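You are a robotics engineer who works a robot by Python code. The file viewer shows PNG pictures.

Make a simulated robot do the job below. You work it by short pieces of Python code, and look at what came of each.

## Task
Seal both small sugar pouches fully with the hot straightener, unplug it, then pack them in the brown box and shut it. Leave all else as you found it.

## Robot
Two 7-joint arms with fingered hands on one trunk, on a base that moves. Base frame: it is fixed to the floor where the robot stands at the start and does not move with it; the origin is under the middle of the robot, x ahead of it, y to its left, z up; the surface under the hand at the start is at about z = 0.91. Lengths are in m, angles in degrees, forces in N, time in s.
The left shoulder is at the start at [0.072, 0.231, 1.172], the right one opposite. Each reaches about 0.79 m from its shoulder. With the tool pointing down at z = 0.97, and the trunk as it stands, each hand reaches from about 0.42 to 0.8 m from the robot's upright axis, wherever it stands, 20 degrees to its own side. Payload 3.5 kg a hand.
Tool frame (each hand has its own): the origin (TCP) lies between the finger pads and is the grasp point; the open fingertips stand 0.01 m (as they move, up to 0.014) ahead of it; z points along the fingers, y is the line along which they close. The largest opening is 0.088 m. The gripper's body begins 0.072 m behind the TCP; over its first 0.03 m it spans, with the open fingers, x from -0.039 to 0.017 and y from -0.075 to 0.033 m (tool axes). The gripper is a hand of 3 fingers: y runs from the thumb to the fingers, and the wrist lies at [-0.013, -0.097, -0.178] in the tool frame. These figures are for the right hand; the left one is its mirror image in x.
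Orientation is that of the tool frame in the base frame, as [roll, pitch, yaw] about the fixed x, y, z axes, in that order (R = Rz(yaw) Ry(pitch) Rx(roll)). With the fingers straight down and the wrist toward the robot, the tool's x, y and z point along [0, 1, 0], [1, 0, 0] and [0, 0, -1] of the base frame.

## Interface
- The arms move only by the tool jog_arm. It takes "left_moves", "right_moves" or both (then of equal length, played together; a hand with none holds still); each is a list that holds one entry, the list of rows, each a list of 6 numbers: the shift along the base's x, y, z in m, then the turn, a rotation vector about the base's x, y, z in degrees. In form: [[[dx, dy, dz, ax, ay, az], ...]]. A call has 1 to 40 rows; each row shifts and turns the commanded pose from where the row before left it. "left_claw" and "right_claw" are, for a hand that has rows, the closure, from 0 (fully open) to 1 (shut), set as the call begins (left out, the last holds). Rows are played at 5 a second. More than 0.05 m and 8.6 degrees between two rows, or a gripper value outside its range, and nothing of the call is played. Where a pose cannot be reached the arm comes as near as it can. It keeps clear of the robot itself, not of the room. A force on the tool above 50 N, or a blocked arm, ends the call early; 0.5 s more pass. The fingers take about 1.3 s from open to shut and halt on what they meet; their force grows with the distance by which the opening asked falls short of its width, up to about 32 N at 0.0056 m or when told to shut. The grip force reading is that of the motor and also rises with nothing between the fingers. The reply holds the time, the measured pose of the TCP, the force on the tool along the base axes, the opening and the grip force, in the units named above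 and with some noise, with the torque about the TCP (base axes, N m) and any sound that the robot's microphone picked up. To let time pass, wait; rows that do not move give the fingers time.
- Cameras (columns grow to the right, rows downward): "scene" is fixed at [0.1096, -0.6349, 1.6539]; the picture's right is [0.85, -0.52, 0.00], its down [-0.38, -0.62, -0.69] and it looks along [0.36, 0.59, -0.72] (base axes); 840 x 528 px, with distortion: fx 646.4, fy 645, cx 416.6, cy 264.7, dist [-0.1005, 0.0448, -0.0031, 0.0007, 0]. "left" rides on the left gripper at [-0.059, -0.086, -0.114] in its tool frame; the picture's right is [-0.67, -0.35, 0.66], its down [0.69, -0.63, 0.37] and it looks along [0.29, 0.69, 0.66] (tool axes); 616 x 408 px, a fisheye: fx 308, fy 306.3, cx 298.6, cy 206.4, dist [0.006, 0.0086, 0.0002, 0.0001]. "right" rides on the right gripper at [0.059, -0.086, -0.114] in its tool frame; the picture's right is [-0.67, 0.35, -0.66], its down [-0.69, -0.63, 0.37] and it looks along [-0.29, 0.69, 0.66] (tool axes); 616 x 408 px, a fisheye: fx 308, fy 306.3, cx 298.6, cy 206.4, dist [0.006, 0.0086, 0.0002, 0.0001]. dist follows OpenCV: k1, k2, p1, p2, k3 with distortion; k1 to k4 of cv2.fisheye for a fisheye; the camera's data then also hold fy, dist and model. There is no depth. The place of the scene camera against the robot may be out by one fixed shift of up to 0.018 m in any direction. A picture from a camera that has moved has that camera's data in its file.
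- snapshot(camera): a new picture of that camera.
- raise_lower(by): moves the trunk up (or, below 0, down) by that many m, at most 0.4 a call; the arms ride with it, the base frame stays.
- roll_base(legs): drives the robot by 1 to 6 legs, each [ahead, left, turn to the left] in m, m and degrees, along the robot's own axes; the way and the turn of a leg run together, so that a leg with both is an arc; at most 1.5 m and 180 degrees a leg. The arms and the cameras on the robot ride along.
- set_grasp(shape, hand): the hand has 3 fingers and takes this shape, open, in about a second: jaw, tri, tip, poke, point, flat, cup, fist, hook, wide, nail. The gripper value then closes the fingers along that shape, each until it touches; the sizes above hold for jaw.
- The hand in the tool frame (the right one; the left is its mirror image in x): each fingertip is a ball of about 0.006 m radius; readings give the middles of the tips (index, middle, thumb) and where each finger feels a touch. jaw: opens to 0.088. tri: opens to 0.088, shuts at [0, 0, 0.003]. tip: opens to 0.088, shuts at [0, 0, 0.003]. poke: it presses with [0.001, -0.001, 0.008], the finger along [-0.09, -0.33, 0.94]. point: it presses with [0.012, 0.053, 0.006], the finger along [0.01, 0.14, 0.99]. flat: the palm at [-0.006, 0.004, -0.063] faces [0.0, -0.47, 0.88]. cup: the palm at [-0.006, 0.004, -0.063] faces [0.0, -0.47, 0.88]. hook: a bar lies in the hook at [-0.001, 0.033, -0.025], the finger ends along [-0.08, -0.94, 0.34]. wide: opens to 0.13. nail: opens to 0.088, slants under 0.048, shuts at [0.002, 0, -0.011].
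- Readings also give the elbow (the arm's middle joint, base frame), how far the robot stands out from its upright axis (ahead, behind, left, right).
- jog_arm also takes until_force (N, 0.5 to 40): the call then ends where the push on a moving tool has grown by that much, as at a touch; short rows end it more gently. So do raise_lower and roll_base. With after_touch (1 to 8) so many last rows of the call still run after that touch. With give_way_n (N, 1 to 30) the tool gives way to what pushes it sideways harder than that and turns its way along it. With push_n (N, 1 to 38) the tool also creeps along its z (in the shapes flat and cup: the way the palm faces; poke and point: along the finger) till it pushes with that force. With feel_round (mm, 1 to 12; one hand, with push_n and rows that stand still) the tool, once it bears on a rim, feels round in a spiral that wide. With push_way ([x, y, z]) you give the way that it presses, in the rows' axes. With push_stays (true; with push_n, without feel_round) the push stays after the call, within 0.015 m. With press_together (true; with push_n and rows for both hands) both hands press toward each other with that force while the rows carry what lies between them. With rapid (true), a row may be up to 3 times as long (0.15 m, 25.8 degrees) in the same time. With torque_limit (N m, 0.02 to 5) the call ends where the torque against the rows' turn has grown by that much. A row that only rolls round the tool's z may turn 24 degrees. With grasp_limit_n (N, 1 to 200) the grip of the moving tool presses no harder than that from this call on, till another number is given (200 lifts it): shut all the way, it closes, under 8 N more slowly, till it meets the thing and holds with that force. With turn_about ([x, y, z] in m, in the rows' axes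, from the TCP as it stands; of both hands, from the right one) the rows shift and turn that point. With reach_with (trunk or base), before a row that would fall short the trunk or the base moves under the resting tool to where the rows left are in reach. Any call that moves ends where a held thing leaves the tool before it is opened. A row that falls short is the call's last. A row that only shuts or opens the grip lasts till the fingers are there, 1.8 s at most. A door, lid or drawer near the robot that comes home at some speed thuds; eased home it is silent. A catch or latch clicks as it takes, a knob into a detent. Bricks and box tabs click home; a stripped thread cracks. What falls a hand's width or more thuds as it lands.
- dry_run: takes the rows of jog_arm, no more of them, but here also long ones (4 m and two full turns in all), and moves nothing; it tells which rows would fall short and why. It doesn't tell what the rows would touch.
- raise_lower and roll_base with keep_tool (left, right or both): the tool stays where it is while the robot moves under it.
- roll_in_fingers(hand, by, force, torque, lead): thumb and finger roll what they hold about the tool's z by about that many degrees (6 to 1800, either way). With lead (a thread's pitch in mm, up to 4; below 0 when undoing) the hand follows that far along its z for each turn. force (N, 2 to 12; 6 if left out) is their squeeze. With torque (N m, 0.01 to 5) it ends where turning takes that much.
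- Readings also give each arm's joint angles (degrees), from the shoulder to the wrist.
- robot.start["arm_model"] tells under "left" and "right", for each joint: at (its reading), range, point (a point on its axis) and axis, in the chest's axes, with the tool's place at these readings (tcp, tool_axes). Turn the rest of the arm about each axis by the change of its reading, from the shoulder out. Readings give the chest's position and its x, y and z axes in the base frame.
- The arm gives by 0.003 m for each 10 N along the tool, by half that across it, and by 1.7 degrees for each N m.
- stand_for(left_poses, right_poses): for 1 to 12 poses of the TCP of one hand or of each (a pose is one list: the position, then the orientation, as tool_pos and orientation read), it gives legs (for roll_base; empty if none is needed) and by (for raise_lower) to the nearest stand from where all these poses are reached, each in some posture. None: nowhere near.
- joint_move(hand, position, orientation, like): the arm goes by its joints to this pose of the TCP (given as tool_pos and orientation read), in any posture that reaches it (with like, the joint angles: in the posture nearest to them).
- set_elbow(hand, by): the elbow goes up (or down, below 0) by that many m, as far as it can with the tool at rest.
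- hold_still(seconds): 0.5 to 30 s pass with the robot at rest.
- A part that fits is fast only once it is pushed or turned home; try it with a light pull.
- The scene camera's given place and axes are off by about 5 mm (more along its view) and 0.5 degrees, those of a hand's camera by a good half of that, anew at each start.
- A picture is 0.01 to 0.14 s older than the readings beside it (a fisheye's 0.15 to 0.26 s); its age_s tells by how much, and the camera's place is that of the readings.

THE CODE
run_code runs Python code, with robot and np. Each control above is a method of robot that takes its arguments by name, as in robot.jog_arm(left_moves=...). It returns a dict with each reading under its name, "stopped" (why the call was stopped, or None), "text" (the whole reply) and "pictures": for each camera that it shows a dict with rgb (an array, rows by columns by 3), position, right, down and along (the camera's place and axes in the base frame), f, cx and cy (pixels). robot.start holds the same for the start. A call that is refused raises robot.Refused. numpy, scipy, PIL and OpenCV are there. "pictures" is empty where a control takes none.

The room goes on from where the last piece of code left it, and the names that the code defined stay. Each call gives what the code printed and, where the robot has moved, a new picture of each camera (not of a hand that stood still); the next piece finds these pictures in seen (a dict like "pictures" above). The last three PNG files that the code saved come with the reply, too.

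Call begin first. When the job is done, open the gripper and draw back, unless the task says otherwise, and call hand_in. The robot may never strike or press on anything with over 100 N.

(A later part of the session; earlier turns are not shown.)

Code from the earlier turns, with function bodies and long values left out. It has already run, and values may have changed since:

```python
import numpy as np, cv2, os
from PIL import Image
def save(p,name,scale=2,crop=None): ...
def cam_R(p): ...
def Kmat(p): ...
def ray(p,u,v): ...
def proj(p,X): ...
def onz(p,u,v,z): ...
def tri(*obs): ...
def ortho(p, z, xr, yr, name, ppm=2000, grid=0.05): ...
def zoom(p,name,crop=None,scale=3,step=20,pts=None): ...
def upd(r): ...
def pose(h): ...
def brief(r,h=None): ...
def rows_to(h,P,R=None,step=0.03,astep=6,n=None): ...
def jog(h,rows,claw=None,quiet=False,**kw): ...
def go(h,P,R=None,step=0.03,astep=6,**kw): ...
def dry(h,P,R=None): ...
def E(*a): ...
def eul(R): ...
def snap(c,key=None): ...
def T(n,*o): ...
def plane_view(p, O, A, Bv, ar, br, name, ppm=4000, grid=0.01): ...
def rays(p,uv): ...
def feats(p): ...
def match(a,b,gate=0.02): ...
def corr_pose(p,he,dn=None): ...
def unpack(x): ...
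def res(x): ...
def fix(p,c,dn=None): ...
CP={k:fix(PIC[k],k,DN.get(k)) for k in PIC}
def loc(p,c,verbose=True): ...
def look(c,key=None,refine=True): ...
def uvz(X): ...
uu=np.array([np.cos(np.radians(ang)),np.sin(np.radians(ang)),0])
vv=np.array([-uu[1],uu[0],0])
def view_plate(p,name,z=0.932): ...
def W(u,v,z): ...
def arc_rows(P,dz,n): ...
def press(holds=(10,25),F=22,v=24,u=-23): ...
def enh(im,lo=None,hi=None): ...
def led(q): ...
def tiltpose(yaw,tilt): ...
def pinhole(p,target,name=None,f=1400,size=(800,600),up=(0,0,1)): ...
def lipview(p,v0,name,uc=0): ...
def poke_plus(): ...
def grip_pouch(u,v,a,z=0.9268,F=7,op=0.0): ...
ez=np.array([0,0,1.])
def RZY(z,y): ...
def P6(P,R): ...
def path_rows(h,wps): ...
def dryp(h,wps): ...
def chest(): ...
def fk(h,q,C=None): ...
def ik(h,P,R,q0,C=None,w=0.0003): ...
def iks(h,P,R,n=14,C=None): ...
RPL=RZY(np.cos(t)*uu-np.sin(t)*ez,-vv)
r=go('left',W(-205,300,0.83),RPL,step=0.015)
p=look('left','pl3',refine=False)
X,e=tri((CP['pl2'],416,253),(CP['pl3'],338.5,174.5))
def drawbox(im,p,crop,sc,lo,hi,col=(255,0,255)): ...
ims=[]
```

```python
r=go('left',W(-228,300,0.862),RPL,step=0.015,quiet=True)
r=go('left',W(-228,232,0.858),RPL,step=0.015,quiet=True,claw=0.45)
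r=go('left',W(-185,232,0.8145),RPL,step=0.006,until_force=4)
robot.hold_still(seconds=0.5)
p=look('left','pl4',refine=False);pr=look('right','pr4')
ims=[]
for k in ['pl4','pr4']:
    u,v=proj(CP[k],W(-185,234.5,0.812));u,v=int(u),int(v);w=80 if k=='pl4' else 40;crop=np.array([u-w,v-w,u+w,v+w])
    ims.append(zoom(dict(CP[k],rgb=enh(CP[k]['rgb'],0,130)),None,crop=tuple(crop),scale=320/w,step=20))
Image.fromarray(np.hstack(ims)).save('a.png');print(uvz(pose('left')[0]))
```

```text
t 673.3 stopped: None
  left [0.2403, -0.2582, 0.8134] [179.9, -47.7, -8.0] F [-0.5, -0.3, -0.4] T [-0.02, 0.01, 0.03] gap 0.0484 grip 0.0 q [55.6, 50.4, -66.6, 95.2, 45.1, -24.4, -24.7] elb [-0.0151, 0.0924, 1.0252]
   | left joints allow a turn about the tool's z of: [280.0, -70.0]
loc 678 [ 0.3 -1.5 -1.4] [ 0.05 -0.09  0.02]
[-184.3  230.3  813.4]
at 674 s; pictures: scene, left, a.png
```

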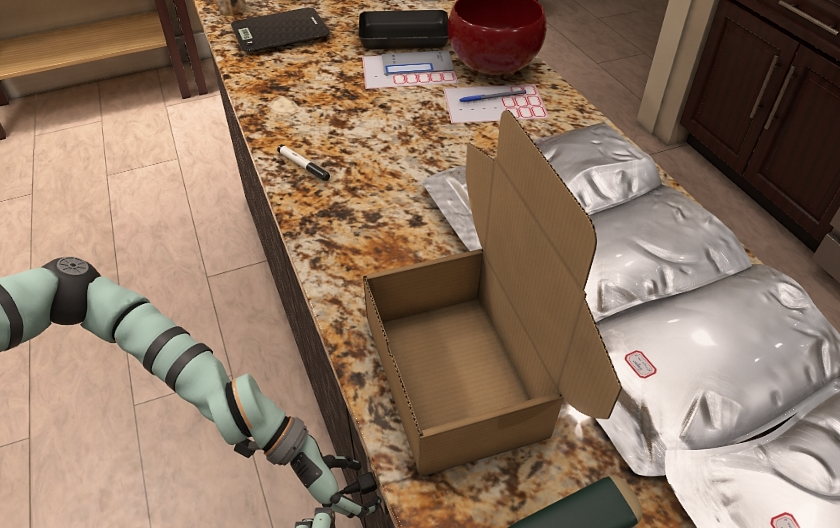

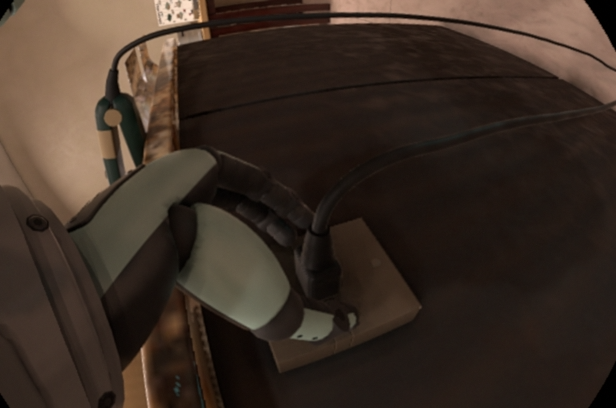

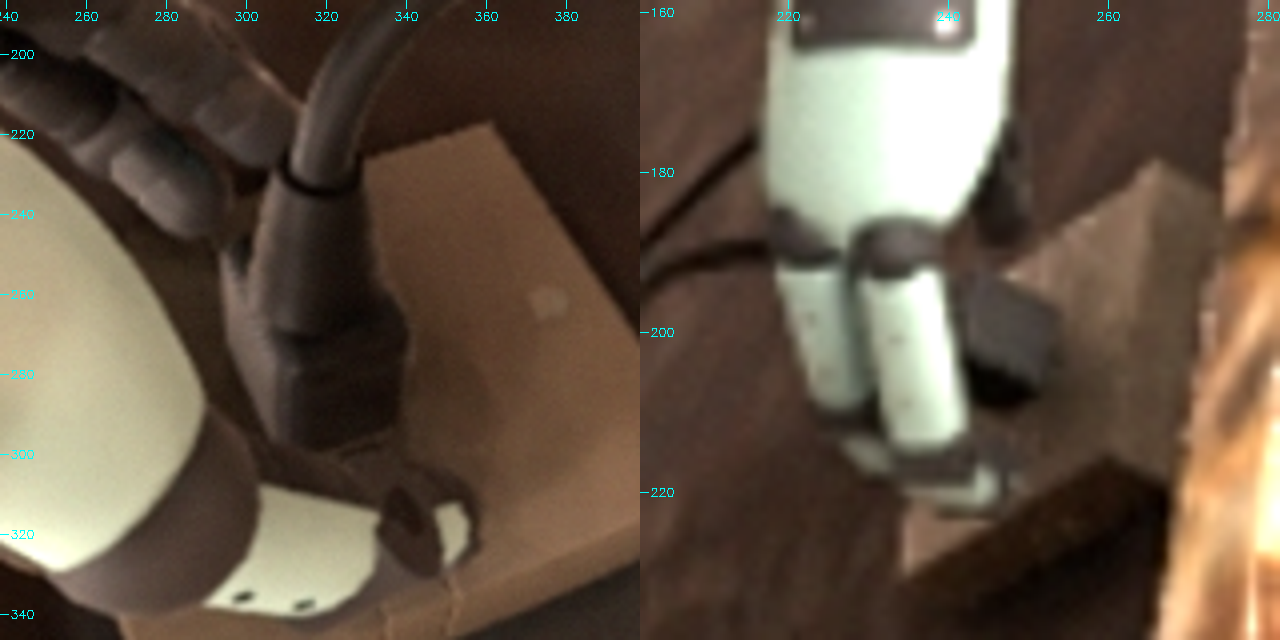

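```python
r=go('left',W(-184,232,0.8145),RPL,step=0.003,quiet=True)
r=jog('left',[[0]*6]*6,claw=1.0,grasp_limit_n=28)
print(r['left_fingertips'])
```

```text
t 676.8 stopped: None
  left [0.2419, -0.256, 0.8146] [-179.8, -48.1, -7.9] F [1.2, -2.5, -1.0] T [-0.02, 0.03, -0.01] gap 0.0145 grip 28.0 q [55.2, 50.4, -66.0, 95.5, 44.5, -24.9, -24.3] elb [-0.0165, 0.0904, 1.022]
   | left_mean force: [-0.02, -1.23, 0.07]
   | left_touch: [[-0.0058, 0.0121, 0.0043], [0.0095, 0.0116, 0.0035], [-0.0006, -0.0115, 0.0021]]
   | right_mean force: [0.01, -0.03, -0.11]
   | left joints allow a turn about the tool's z of: [280.0, -70.0]
[[-0.0066, 0.0148, 0.0038], [0.0084, 0.0152, 0.0029], [-0.0009, -0.0168, 0.0024]]
at 677 s; pictures: scene, left
```

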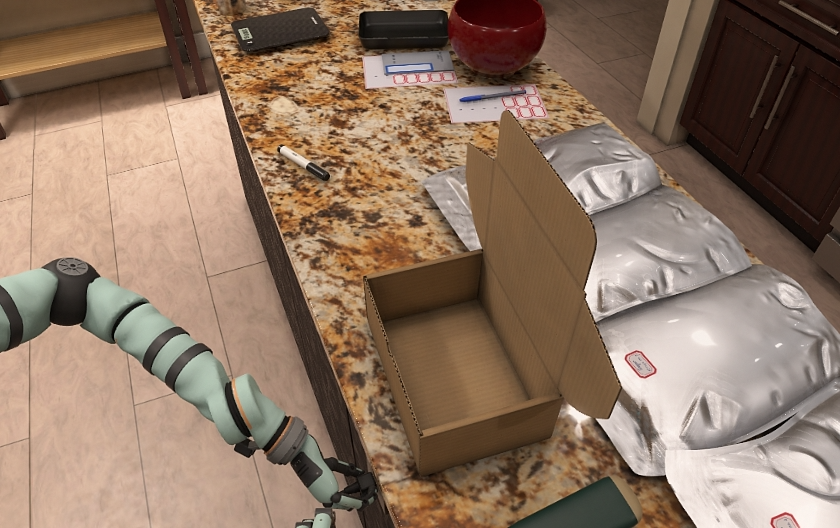

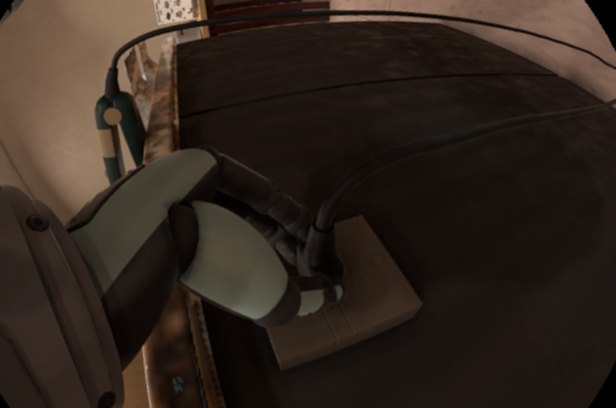

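```python
for i in range(6):
    r=jog('left',[np.r_[-uu*0.002,0,0,0]]*3,quiet=True)
    print(np.round(uvz(pose('left')[0]),1),r['left_wrist_force'],r['left_finger_gap'],r['stopped'],[l for l in r['text'].split('\n') if 'heard' in l])
    if r['stopped'] or r['left_finger_gap']<0.008: break
print(r.get('left_touch'))
```

```text
[-186.4  232.8  814.1] [9.4, -3.7, -0.4] 0.0143 None []
[-197.   232.3  815. ] [-0.3, -3.1, 0.0] 0.0139 None ['heard: pop']
[-202.9  233.5  814.7] [0.3, -0.4, -0.2] 0.0141 None []
[-208.7  234.   814.6] [-0.2, -1.3, -0.2] 0.0138 None []
[-214.9  232.7  813.7] [-0.3, 0.6, -0.2] 0.0137 None []
[-219.5  233.6  815. ] [-0.5, 0.7, -0.3] 0.0137 None []
[[-0.0046, 0.0103, 0.0037], [0.0107, 0.0112, 0.0029], [-0.0003, -0.0128, 0.0022]]
at 683 s; pictures: scene, left
```

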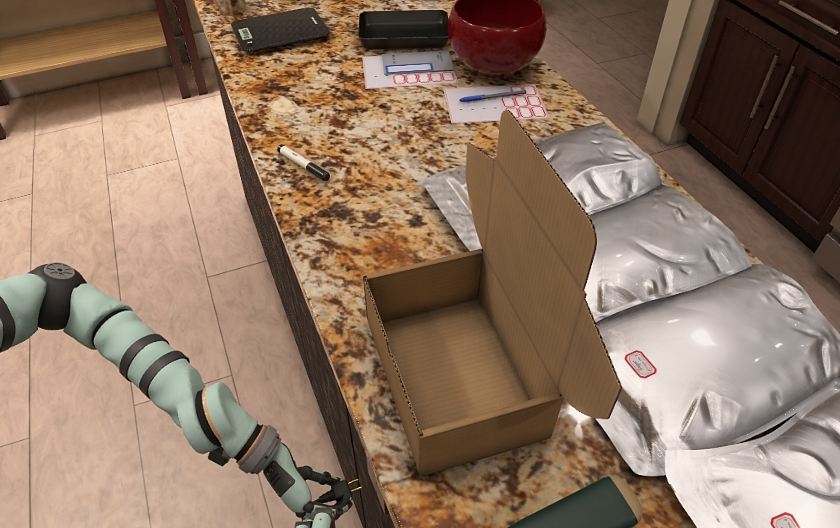

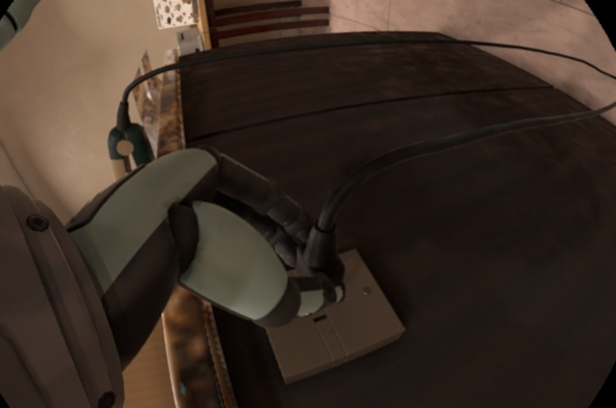

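```python
for w in [(-260,240,0.83),(-270,400,0.95),(-220,520,0.96),(-85,520,0.95)]:
    r=go('left',W(*w),RPL,step=0.012,quiet=True)
    print(np.round(uvz(pose('left')[0]),1),r['left_wrist_force'],r['left_finger_gap'],r['stopped'],[l for l in r['text'].split('\n') if 'heard' in l])
    if r['stopped'] or np.linalg.norm(r['left_wrist_force'])>3: break
robot.hold_still(seconds=0.5)
pr=look('right','pr5')
```

```text
[-261.1  240.9  830. ] [-0.1, -0.2, -0.6] 0.0137 None []
[-270.3  397.2  950.6] [0.1, -0.5, -0.5] 0.0137 None []
[-218.9  522.6  961.3] [0.2, -1.3, -1.1] 0.0138 None []
[-85.4 519.4 949.2] [-2.2, -0.4, 0.4] 0.0139 None []
loc 627 [ 0.4 -1.  -1.5] [0.05 0.01 0.04]
at 695 s; pictures: scene, left
```

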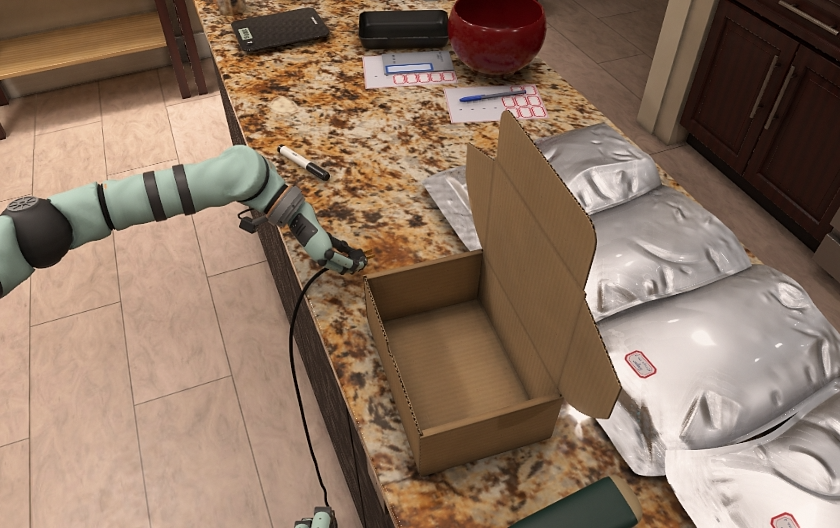

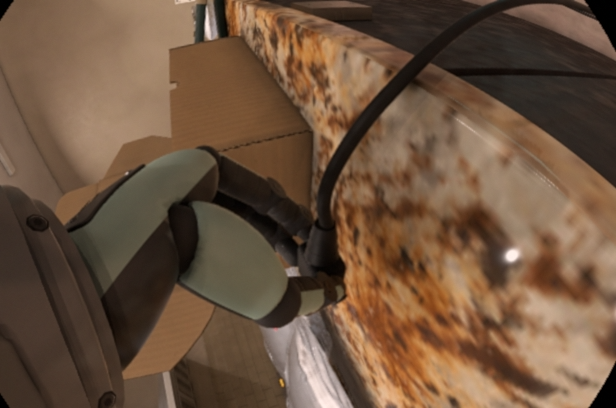

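```python
r=go('left',W(-55,520,0.938),RPL,step=0.006,quiet=True)
r=robot.hold_still(seconds=1.0);upd(r);print(r['left_mean force'])
r=go('left',W(-60,520,0.915),RPL,step=0.002,until_force=2.5)
r=robot.hold_still(seconds=1.0);upd(r);print(r['left_mean force'],uvz(pose('left')[0]))
p=look('left','pl5',refine=False);zoom(p,'a.png',crop=(200,100,500,400),scale=3,step=40)
```

```text
[-1.46, 0.05, 0.25]
t 702.6 stopped: stopped in row 9 (left hand): the force on the tool changed by as much as was asked; the commanded pose now lies on the row's line, as far along as the tool got
  left [0.4059, 0.0113, 0.9244] [179.7, -48.0, -8.1] F [-0.6, -0.3, 1.0] T [0.0, 0.06, -0.05] gap 0.0137 grip 28.1 q [65.3, 52.8, -39.6, 33.8, 142.1, -69.8, -115.6] elb [0.0108, 0.0894, 1.0856]
   | left_touch: [[-0.0068, 0.0107, 0.0041], [0.0093, 0.0113, 0.0049], [-0.0003, -0.013, 0.0018]]
   | left joints allow a turn about the tool's z of: [20.0, -270.0]
   | stopped in row 9 (left hand): the force on the tool changed by as much as was asked; the commanded pose now lies on the row's line, as far along as the tool got
[-0.34, 0.11, 0.67] [-57.2 519.6 924.4]
at 704 s; pictures: scene, left, a.png
```

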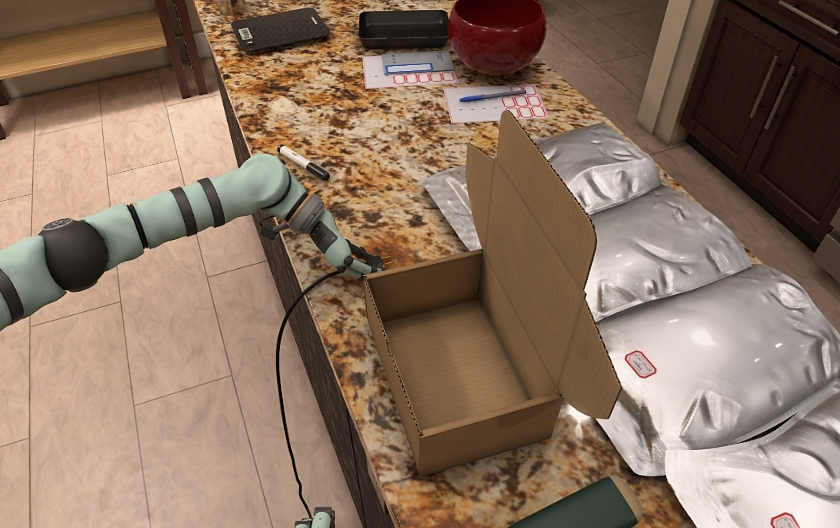

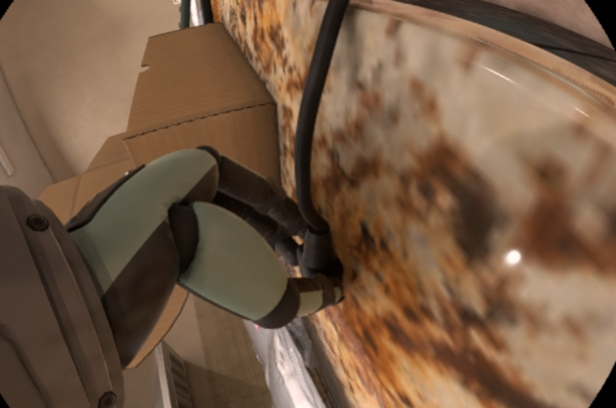

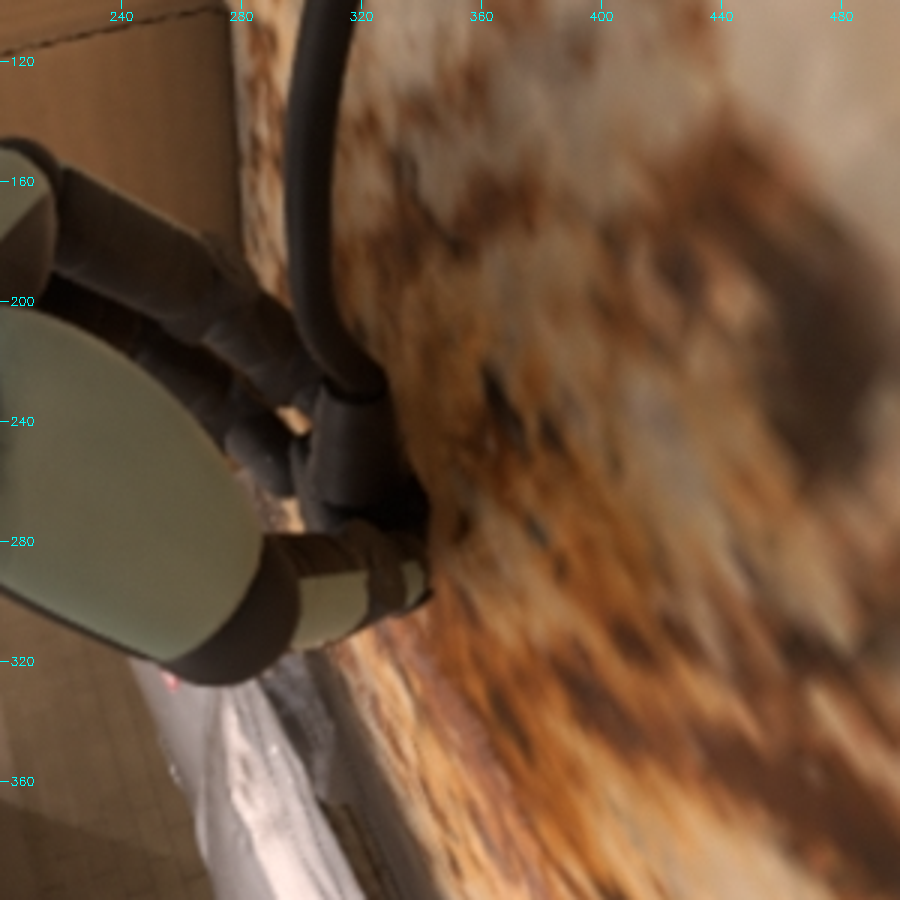

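```python
r=jog('left',[[0,0,0.001,0,0,0]]+[np.r_[-uu*0.001-vv*0.0004,0,0,0]]*6,quiet=True)
r=robot.hold_still(seconds=5.0);upd(r);print(r['left_mean force'],r['right_mean force'],uvz(pose('left')[0]),r['left_touch'])
```

```text
[-0.22, -0.01, 0.3] [-0.03, 0.06, -0.13] [-62.3 517.6 924.5] [[-0.006, 0.0095, 0.0038], [0.0097, 0.011, 0.0046], [0.0011, -0.0135, 0.002]]
at 710 s; pictures: scene, left
```

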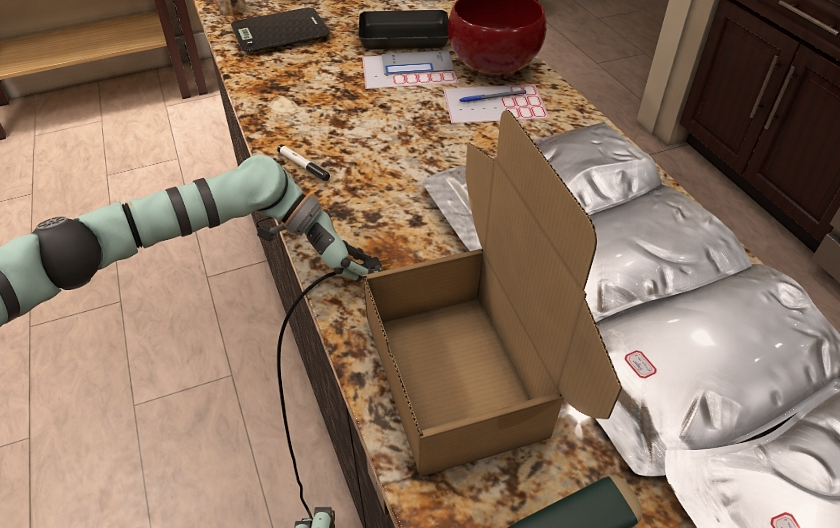

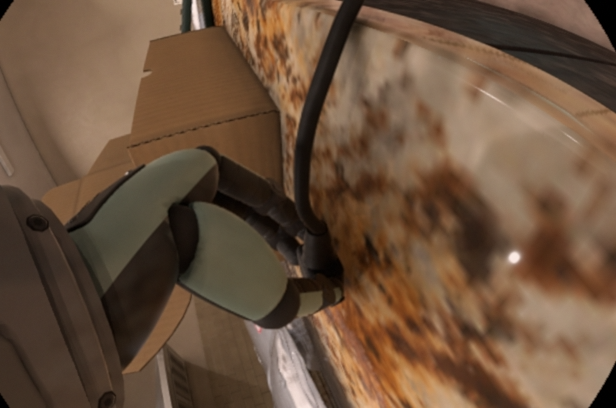

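```python
r=jog('left',[[0,0,0.001,0,0,0]]+[np.r_[-uu*0.0012-vv*0.0005,0,0,0]]*10,quiet=True)
for i in range(2):
    r=robot.hold_still(seconds=6.0);upd(r);print(r['left_mean force'],r['right_mean force'],uvz(pose('left')[0]),r['left_touch'])
pr=look('right','pr6');zoom(pr,'a.png',crop=(100,0,400,408),scale=3,step=40)
```

```text
[-0.63, 0.37, 0.6] [0.01, 0.03, -0.09] [-76.8 512.2 925.7] [[-0.0069, 0.011, 0.0033], [0.0079, 0.0111, 0.004], [-0.0016, -0.0127, 0.0022]]
[-0.64, 0.15, 0.91] [0.11, -0.02, -0.02] [-76.9 512.2 925.8] [[-0.0058, 0.0109, 0.0037], [0.0096, 0.0102, 0.0026], [-0.0014, -0.0128, 0.0017]]
loc 593 [ 0.4 -1.  -1.4] [0.05 0.02 0.05]
at 725 s; pictures: scene, left, a.png
```

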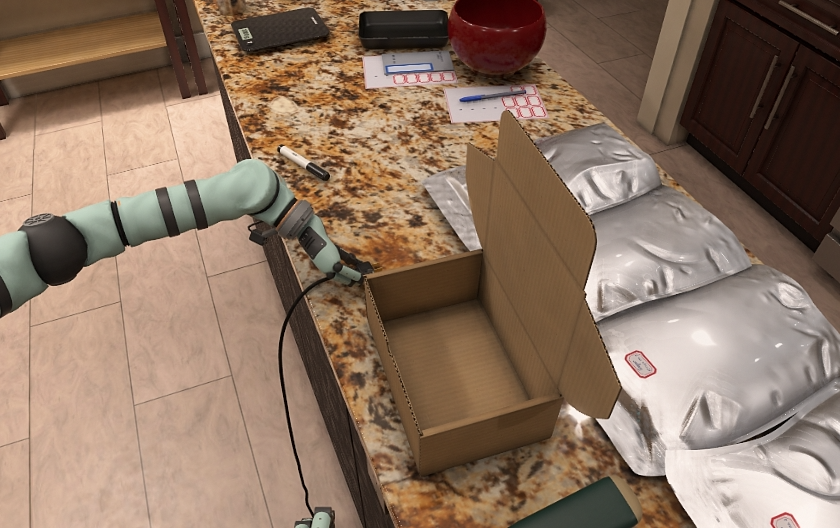

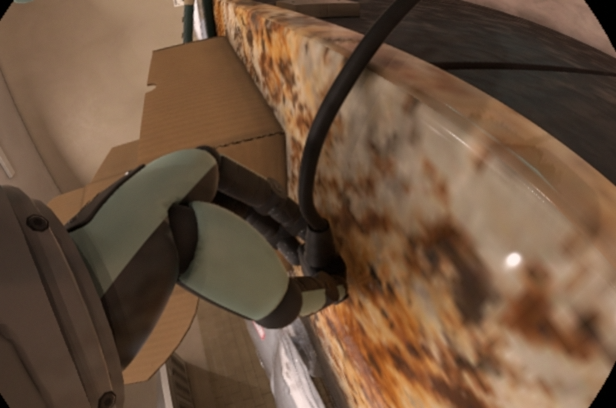

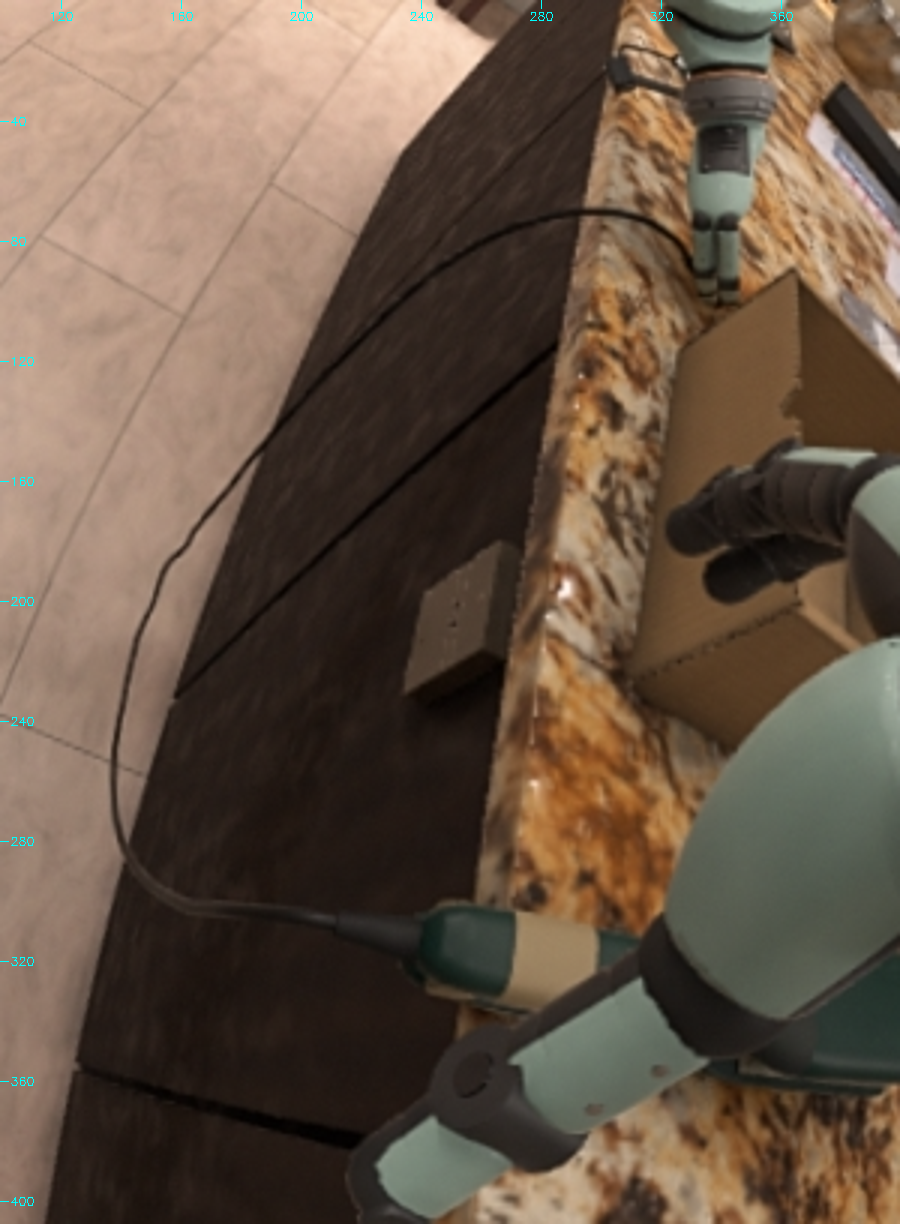

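```python
plane_view(CP['s3'],W(0,0,0.912),-vv,uu,(-1.0,-0.1),(-0.25,0.35),'a.png',ppm=1500,grid=0.05)
ps=fix(snap('scene','s4'),'s');CP['s4']=ps
# cord points
```

```text
at 725 s; pictures: a.png
```

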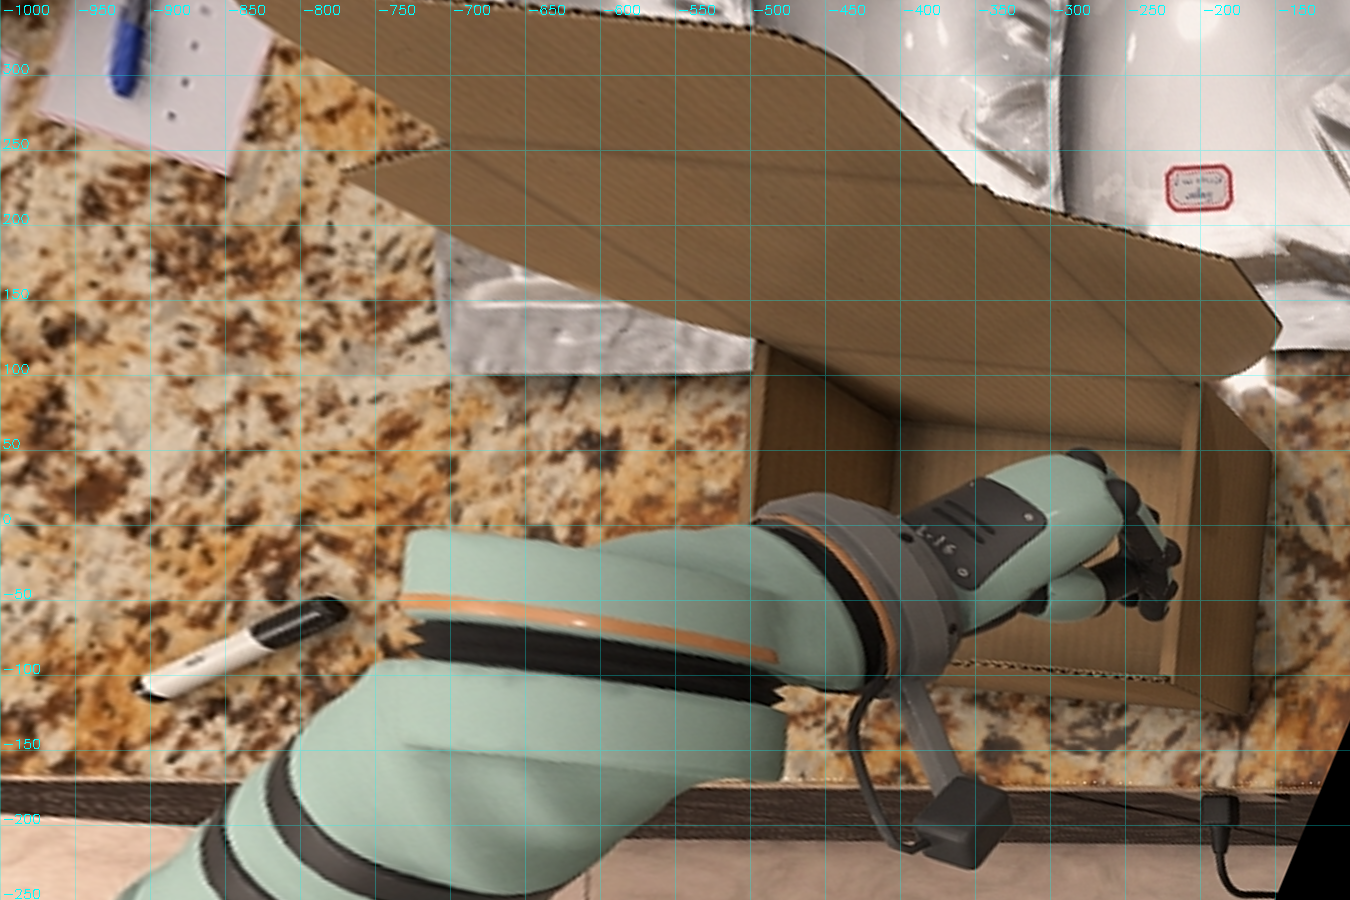

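```python
r=go('left',W(-77,512,0.945),RPL,step=0.005,quiet=True)
Pr,Rr=pose('right');print(uvz(Pr))
r=go('right',Pr-uu*0.05-vv*0.12+ez*0.04,Rr,step=0.02,quiet=True)
r=robot.roll_base(legs=[[0.125,0.06,0]]);brief(r);print(r['robot x, y, heading'],uvz(pose('left')[0]))
```

```text
[-288.3   20.9 1080.2]
t 730.2 stopped: None
  left [0.5193, 0.0477, 0.9457] [-179.7, -48.1, -8.0] F [-0.2, 0.2, 0.8] T [0.02, 0.05, 0.05] gap 0.014 grip 28.2 q [60.2, 60.2, -39.9, 51.1, 138.7, -63.0, -107.8] elb [0.1167, 0.1686, 1.0874]
  right [0.1742, -0.5205, 1.1207] [-179.9, 0.2, 149.9] F [0.4, -0.1, 0.0] T [-0.03, 0.0, -0.02] gap 0.1224 grip 0.0 q [58.6, 68.0, -10.5, 112.1, 141.6, -112.4, 24.4] elb [-0.0504, -0.7519, 1.1227]
   | left_touch: [[-0.0057, 0.0113, 0.004], [0.0095, 0.0106, 0.0035], [0.0002, -0.0127, 0.0018]]
[-0.2252, -0.2352, -8.6] [ 50.  571.6 945.7]
at 730 s; pictures: scene, right, left
```

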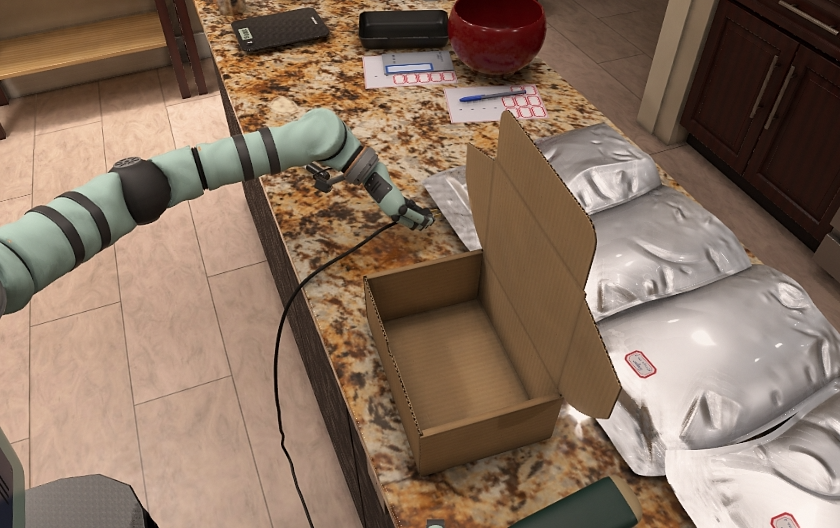

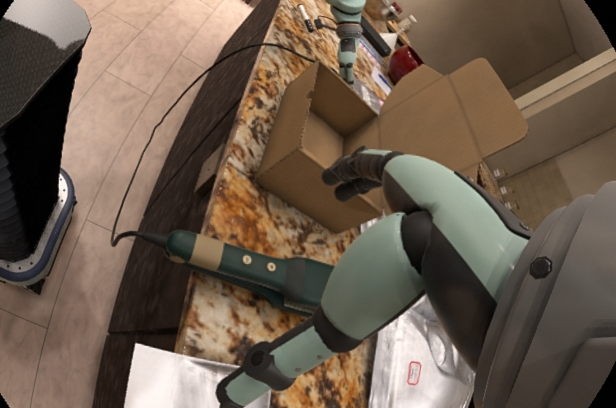

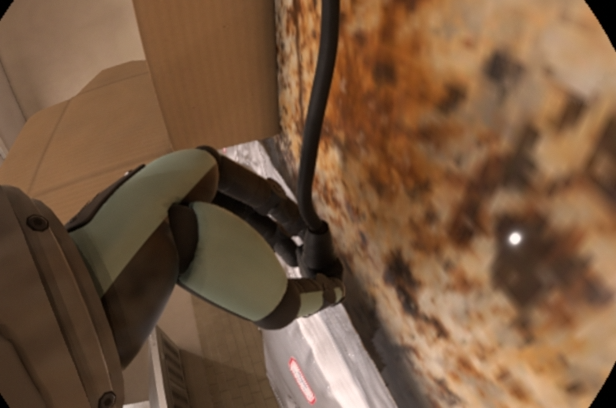

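```python
r=go('left',W(48,571,0.93),RPL,step=0.004,quiet=True)
r=go('left',W(40,569,0.9245),RPL,step=0.0015,quiet=True)
r=robot.hold_still(seconds=5.0);upd(r);print(r['left_mean force'],uvz(pose('left')[0]),r['left_touch'])
```

```text
[0.0, -0.1, 0.0] [ 40.3 567.5 924.6] [[-0.0046, 0.011, 0.0044], [0.0096, 0.0103, 0.0033], [-0.0005, -0.0133, 0.0024]]
at 741 s; pictures: scene, left
```

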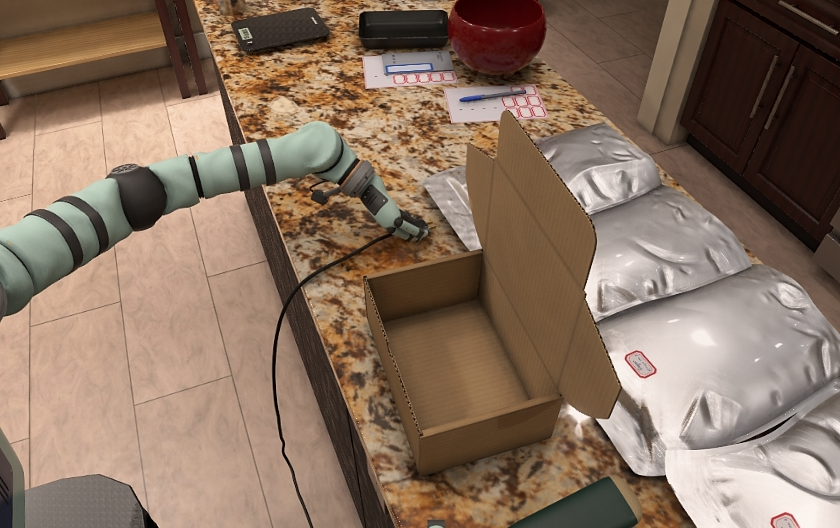

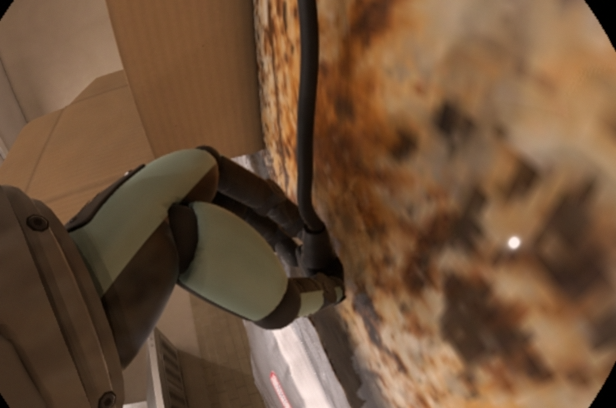

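```python
r=jog('left',[[0]*6]*4,claw=0.62,grasp_limit_n=200)
a=snap('left');r=robot.hold_still(seconds=4.0);b=snap('left')
Image.fromarray(np.hstack([zoom(a,None,crop=(220,120,420,340),scale=3),zoom(b,None,crop=(220,120,420,340),scale=3)])).save('a.png')
```

```text
t 742.5 stopped: None
  left [0.509, 0.045, 0.9248] [179.8, -47.9, -7.6] F [0.7, -0.1, 0.4] T [0.03, 0.02, -0.01] gap 0.0338 grip 0.2 q [56.8, 60.1, -38.7, 53.5, 138.2, -61.0, -108.9] elb [0.1109, 0.1717, 1.0748]
   | left_mean force: [-0.4, 0.04, 0.32]
   | right_mean force: [-0.08, -0.05, -0.16]
   | left joints allow a turn about the tool's z of: [360.0, -360.0]
at 747 s; pictures: scene, left, a.png
```

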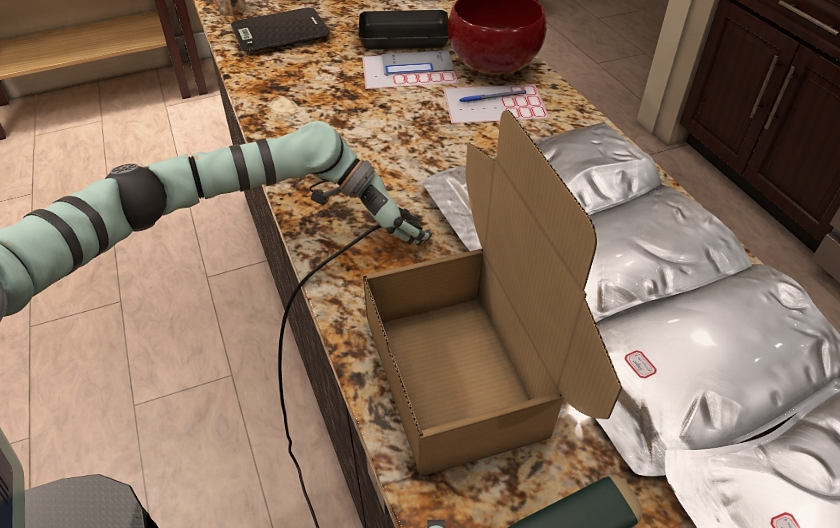

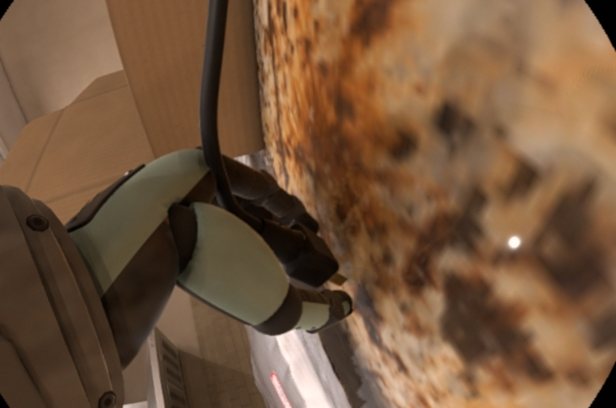

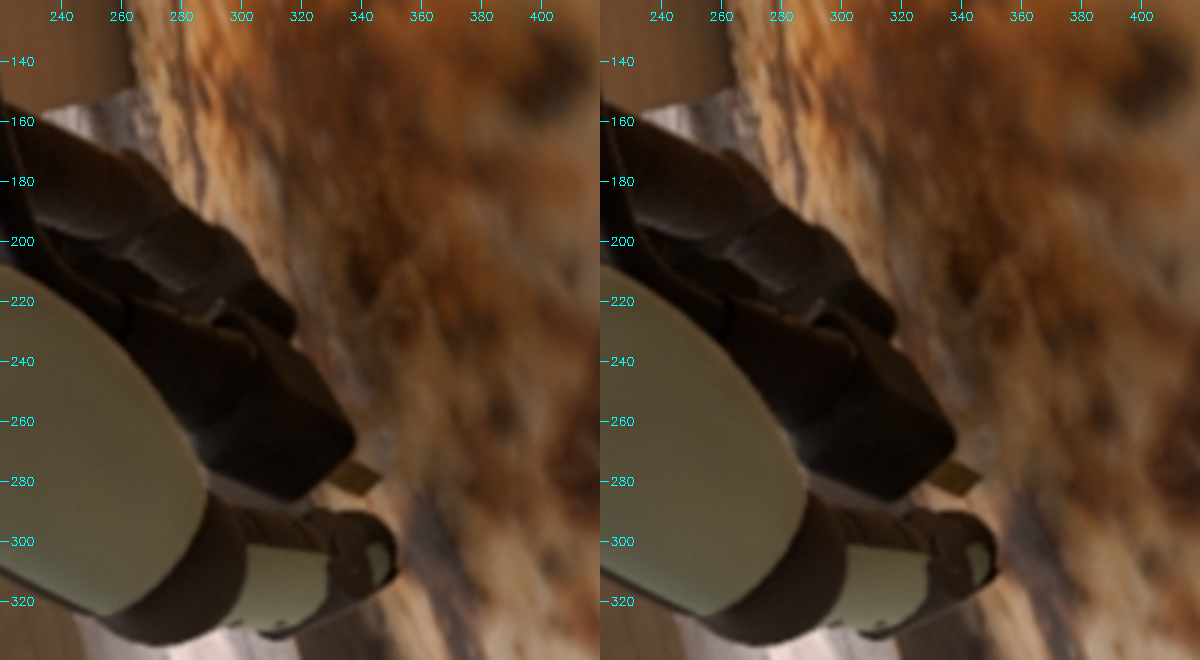

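```python
ims=[]
r=jog('left',[[0]*6]*3,claw=0.45,quiet=True)
for i in range(4):
    r=jog('left',[np.r_[uu*0.0005+ez*0.002,0,0,0]]*4+[[0]*6]*4,quiet=True);print(r['left_mean force'],np.round(uvz(pose('left')[0])))
    ims.append(zoom(snap('left'),None,crop=(150,0,480,408),scale=1.2,step=0))
Image.fromarray(np.hstack(ims)).save('a.png')
```

```text
[0.07, 0.07, -0.18] [ 42. 570. 932.]
[0.0, -0.08, 0.16] [ 45. 568. 942.]
[0.1, 0.04, 0.2] [ 47. 569. 948.]
[0.05, 0.11, 0.15] [ 48. 568. 956.]
at 755 s; pictures: scene, left, a.png
```

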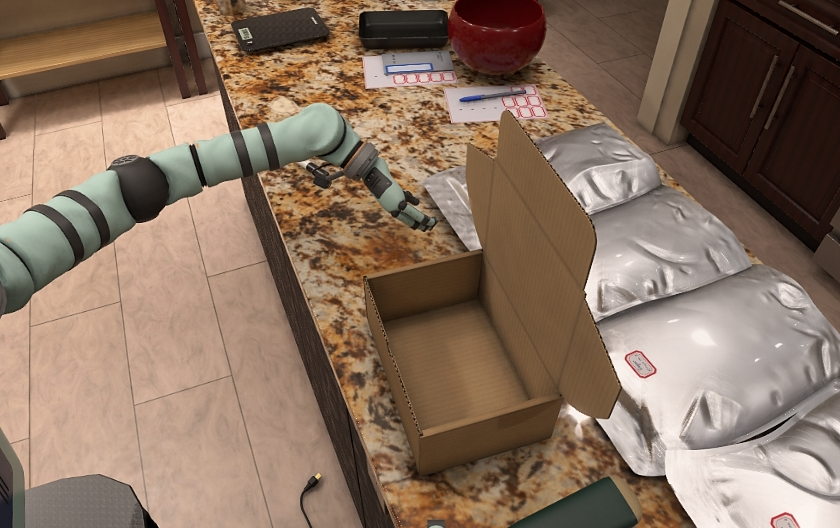

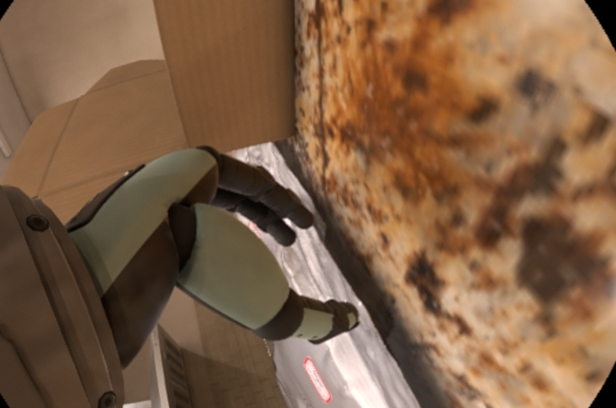

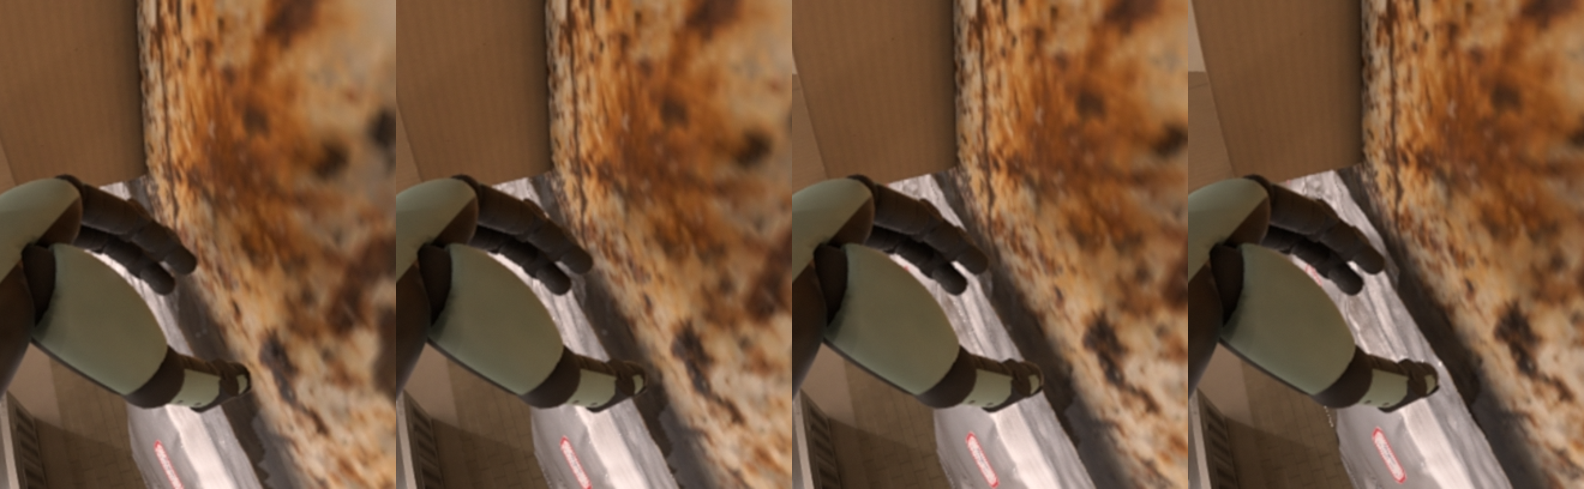

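```python
r=go('left',W(-20,568,1.08),RPL,step=0.02,quiet=True)
robot.hold_still(seconds=1.0)
pr=look('right','pr7');zoom(pr,'a.png',scale=2.2,step=40)
a=plane_view(pr,W(0,0,0.965),-vv,uu,(-0.12,0.06),(-0.28,0.09),None,ppm=2500)
b=plane_view(CP['a11'],W(0,0,0.965),-vv,uu,(-0.12,0.06),(-0.28,0.09),None,ppm=2500)
Image.fromarray(np.hstack([a,b])).save('b.png')
ps=fix(snap('scene','s5'),'s');CP['s5']=ps
for z in (0.01,0.1,0.2): print(z,uvz(onz(ps,315,479,z)))
```

```text
loc 1188 [-0.5 -0.9 -0.5] [-0.04 -0.14 -0.02]
0.01 [-220.8  667.    10. ]
0.1 [-223.4  621.9  100. ]
0.2 [-226.3  571.8  200. ]
at 758 s; pictures: scene, left, a.png, b.png
```

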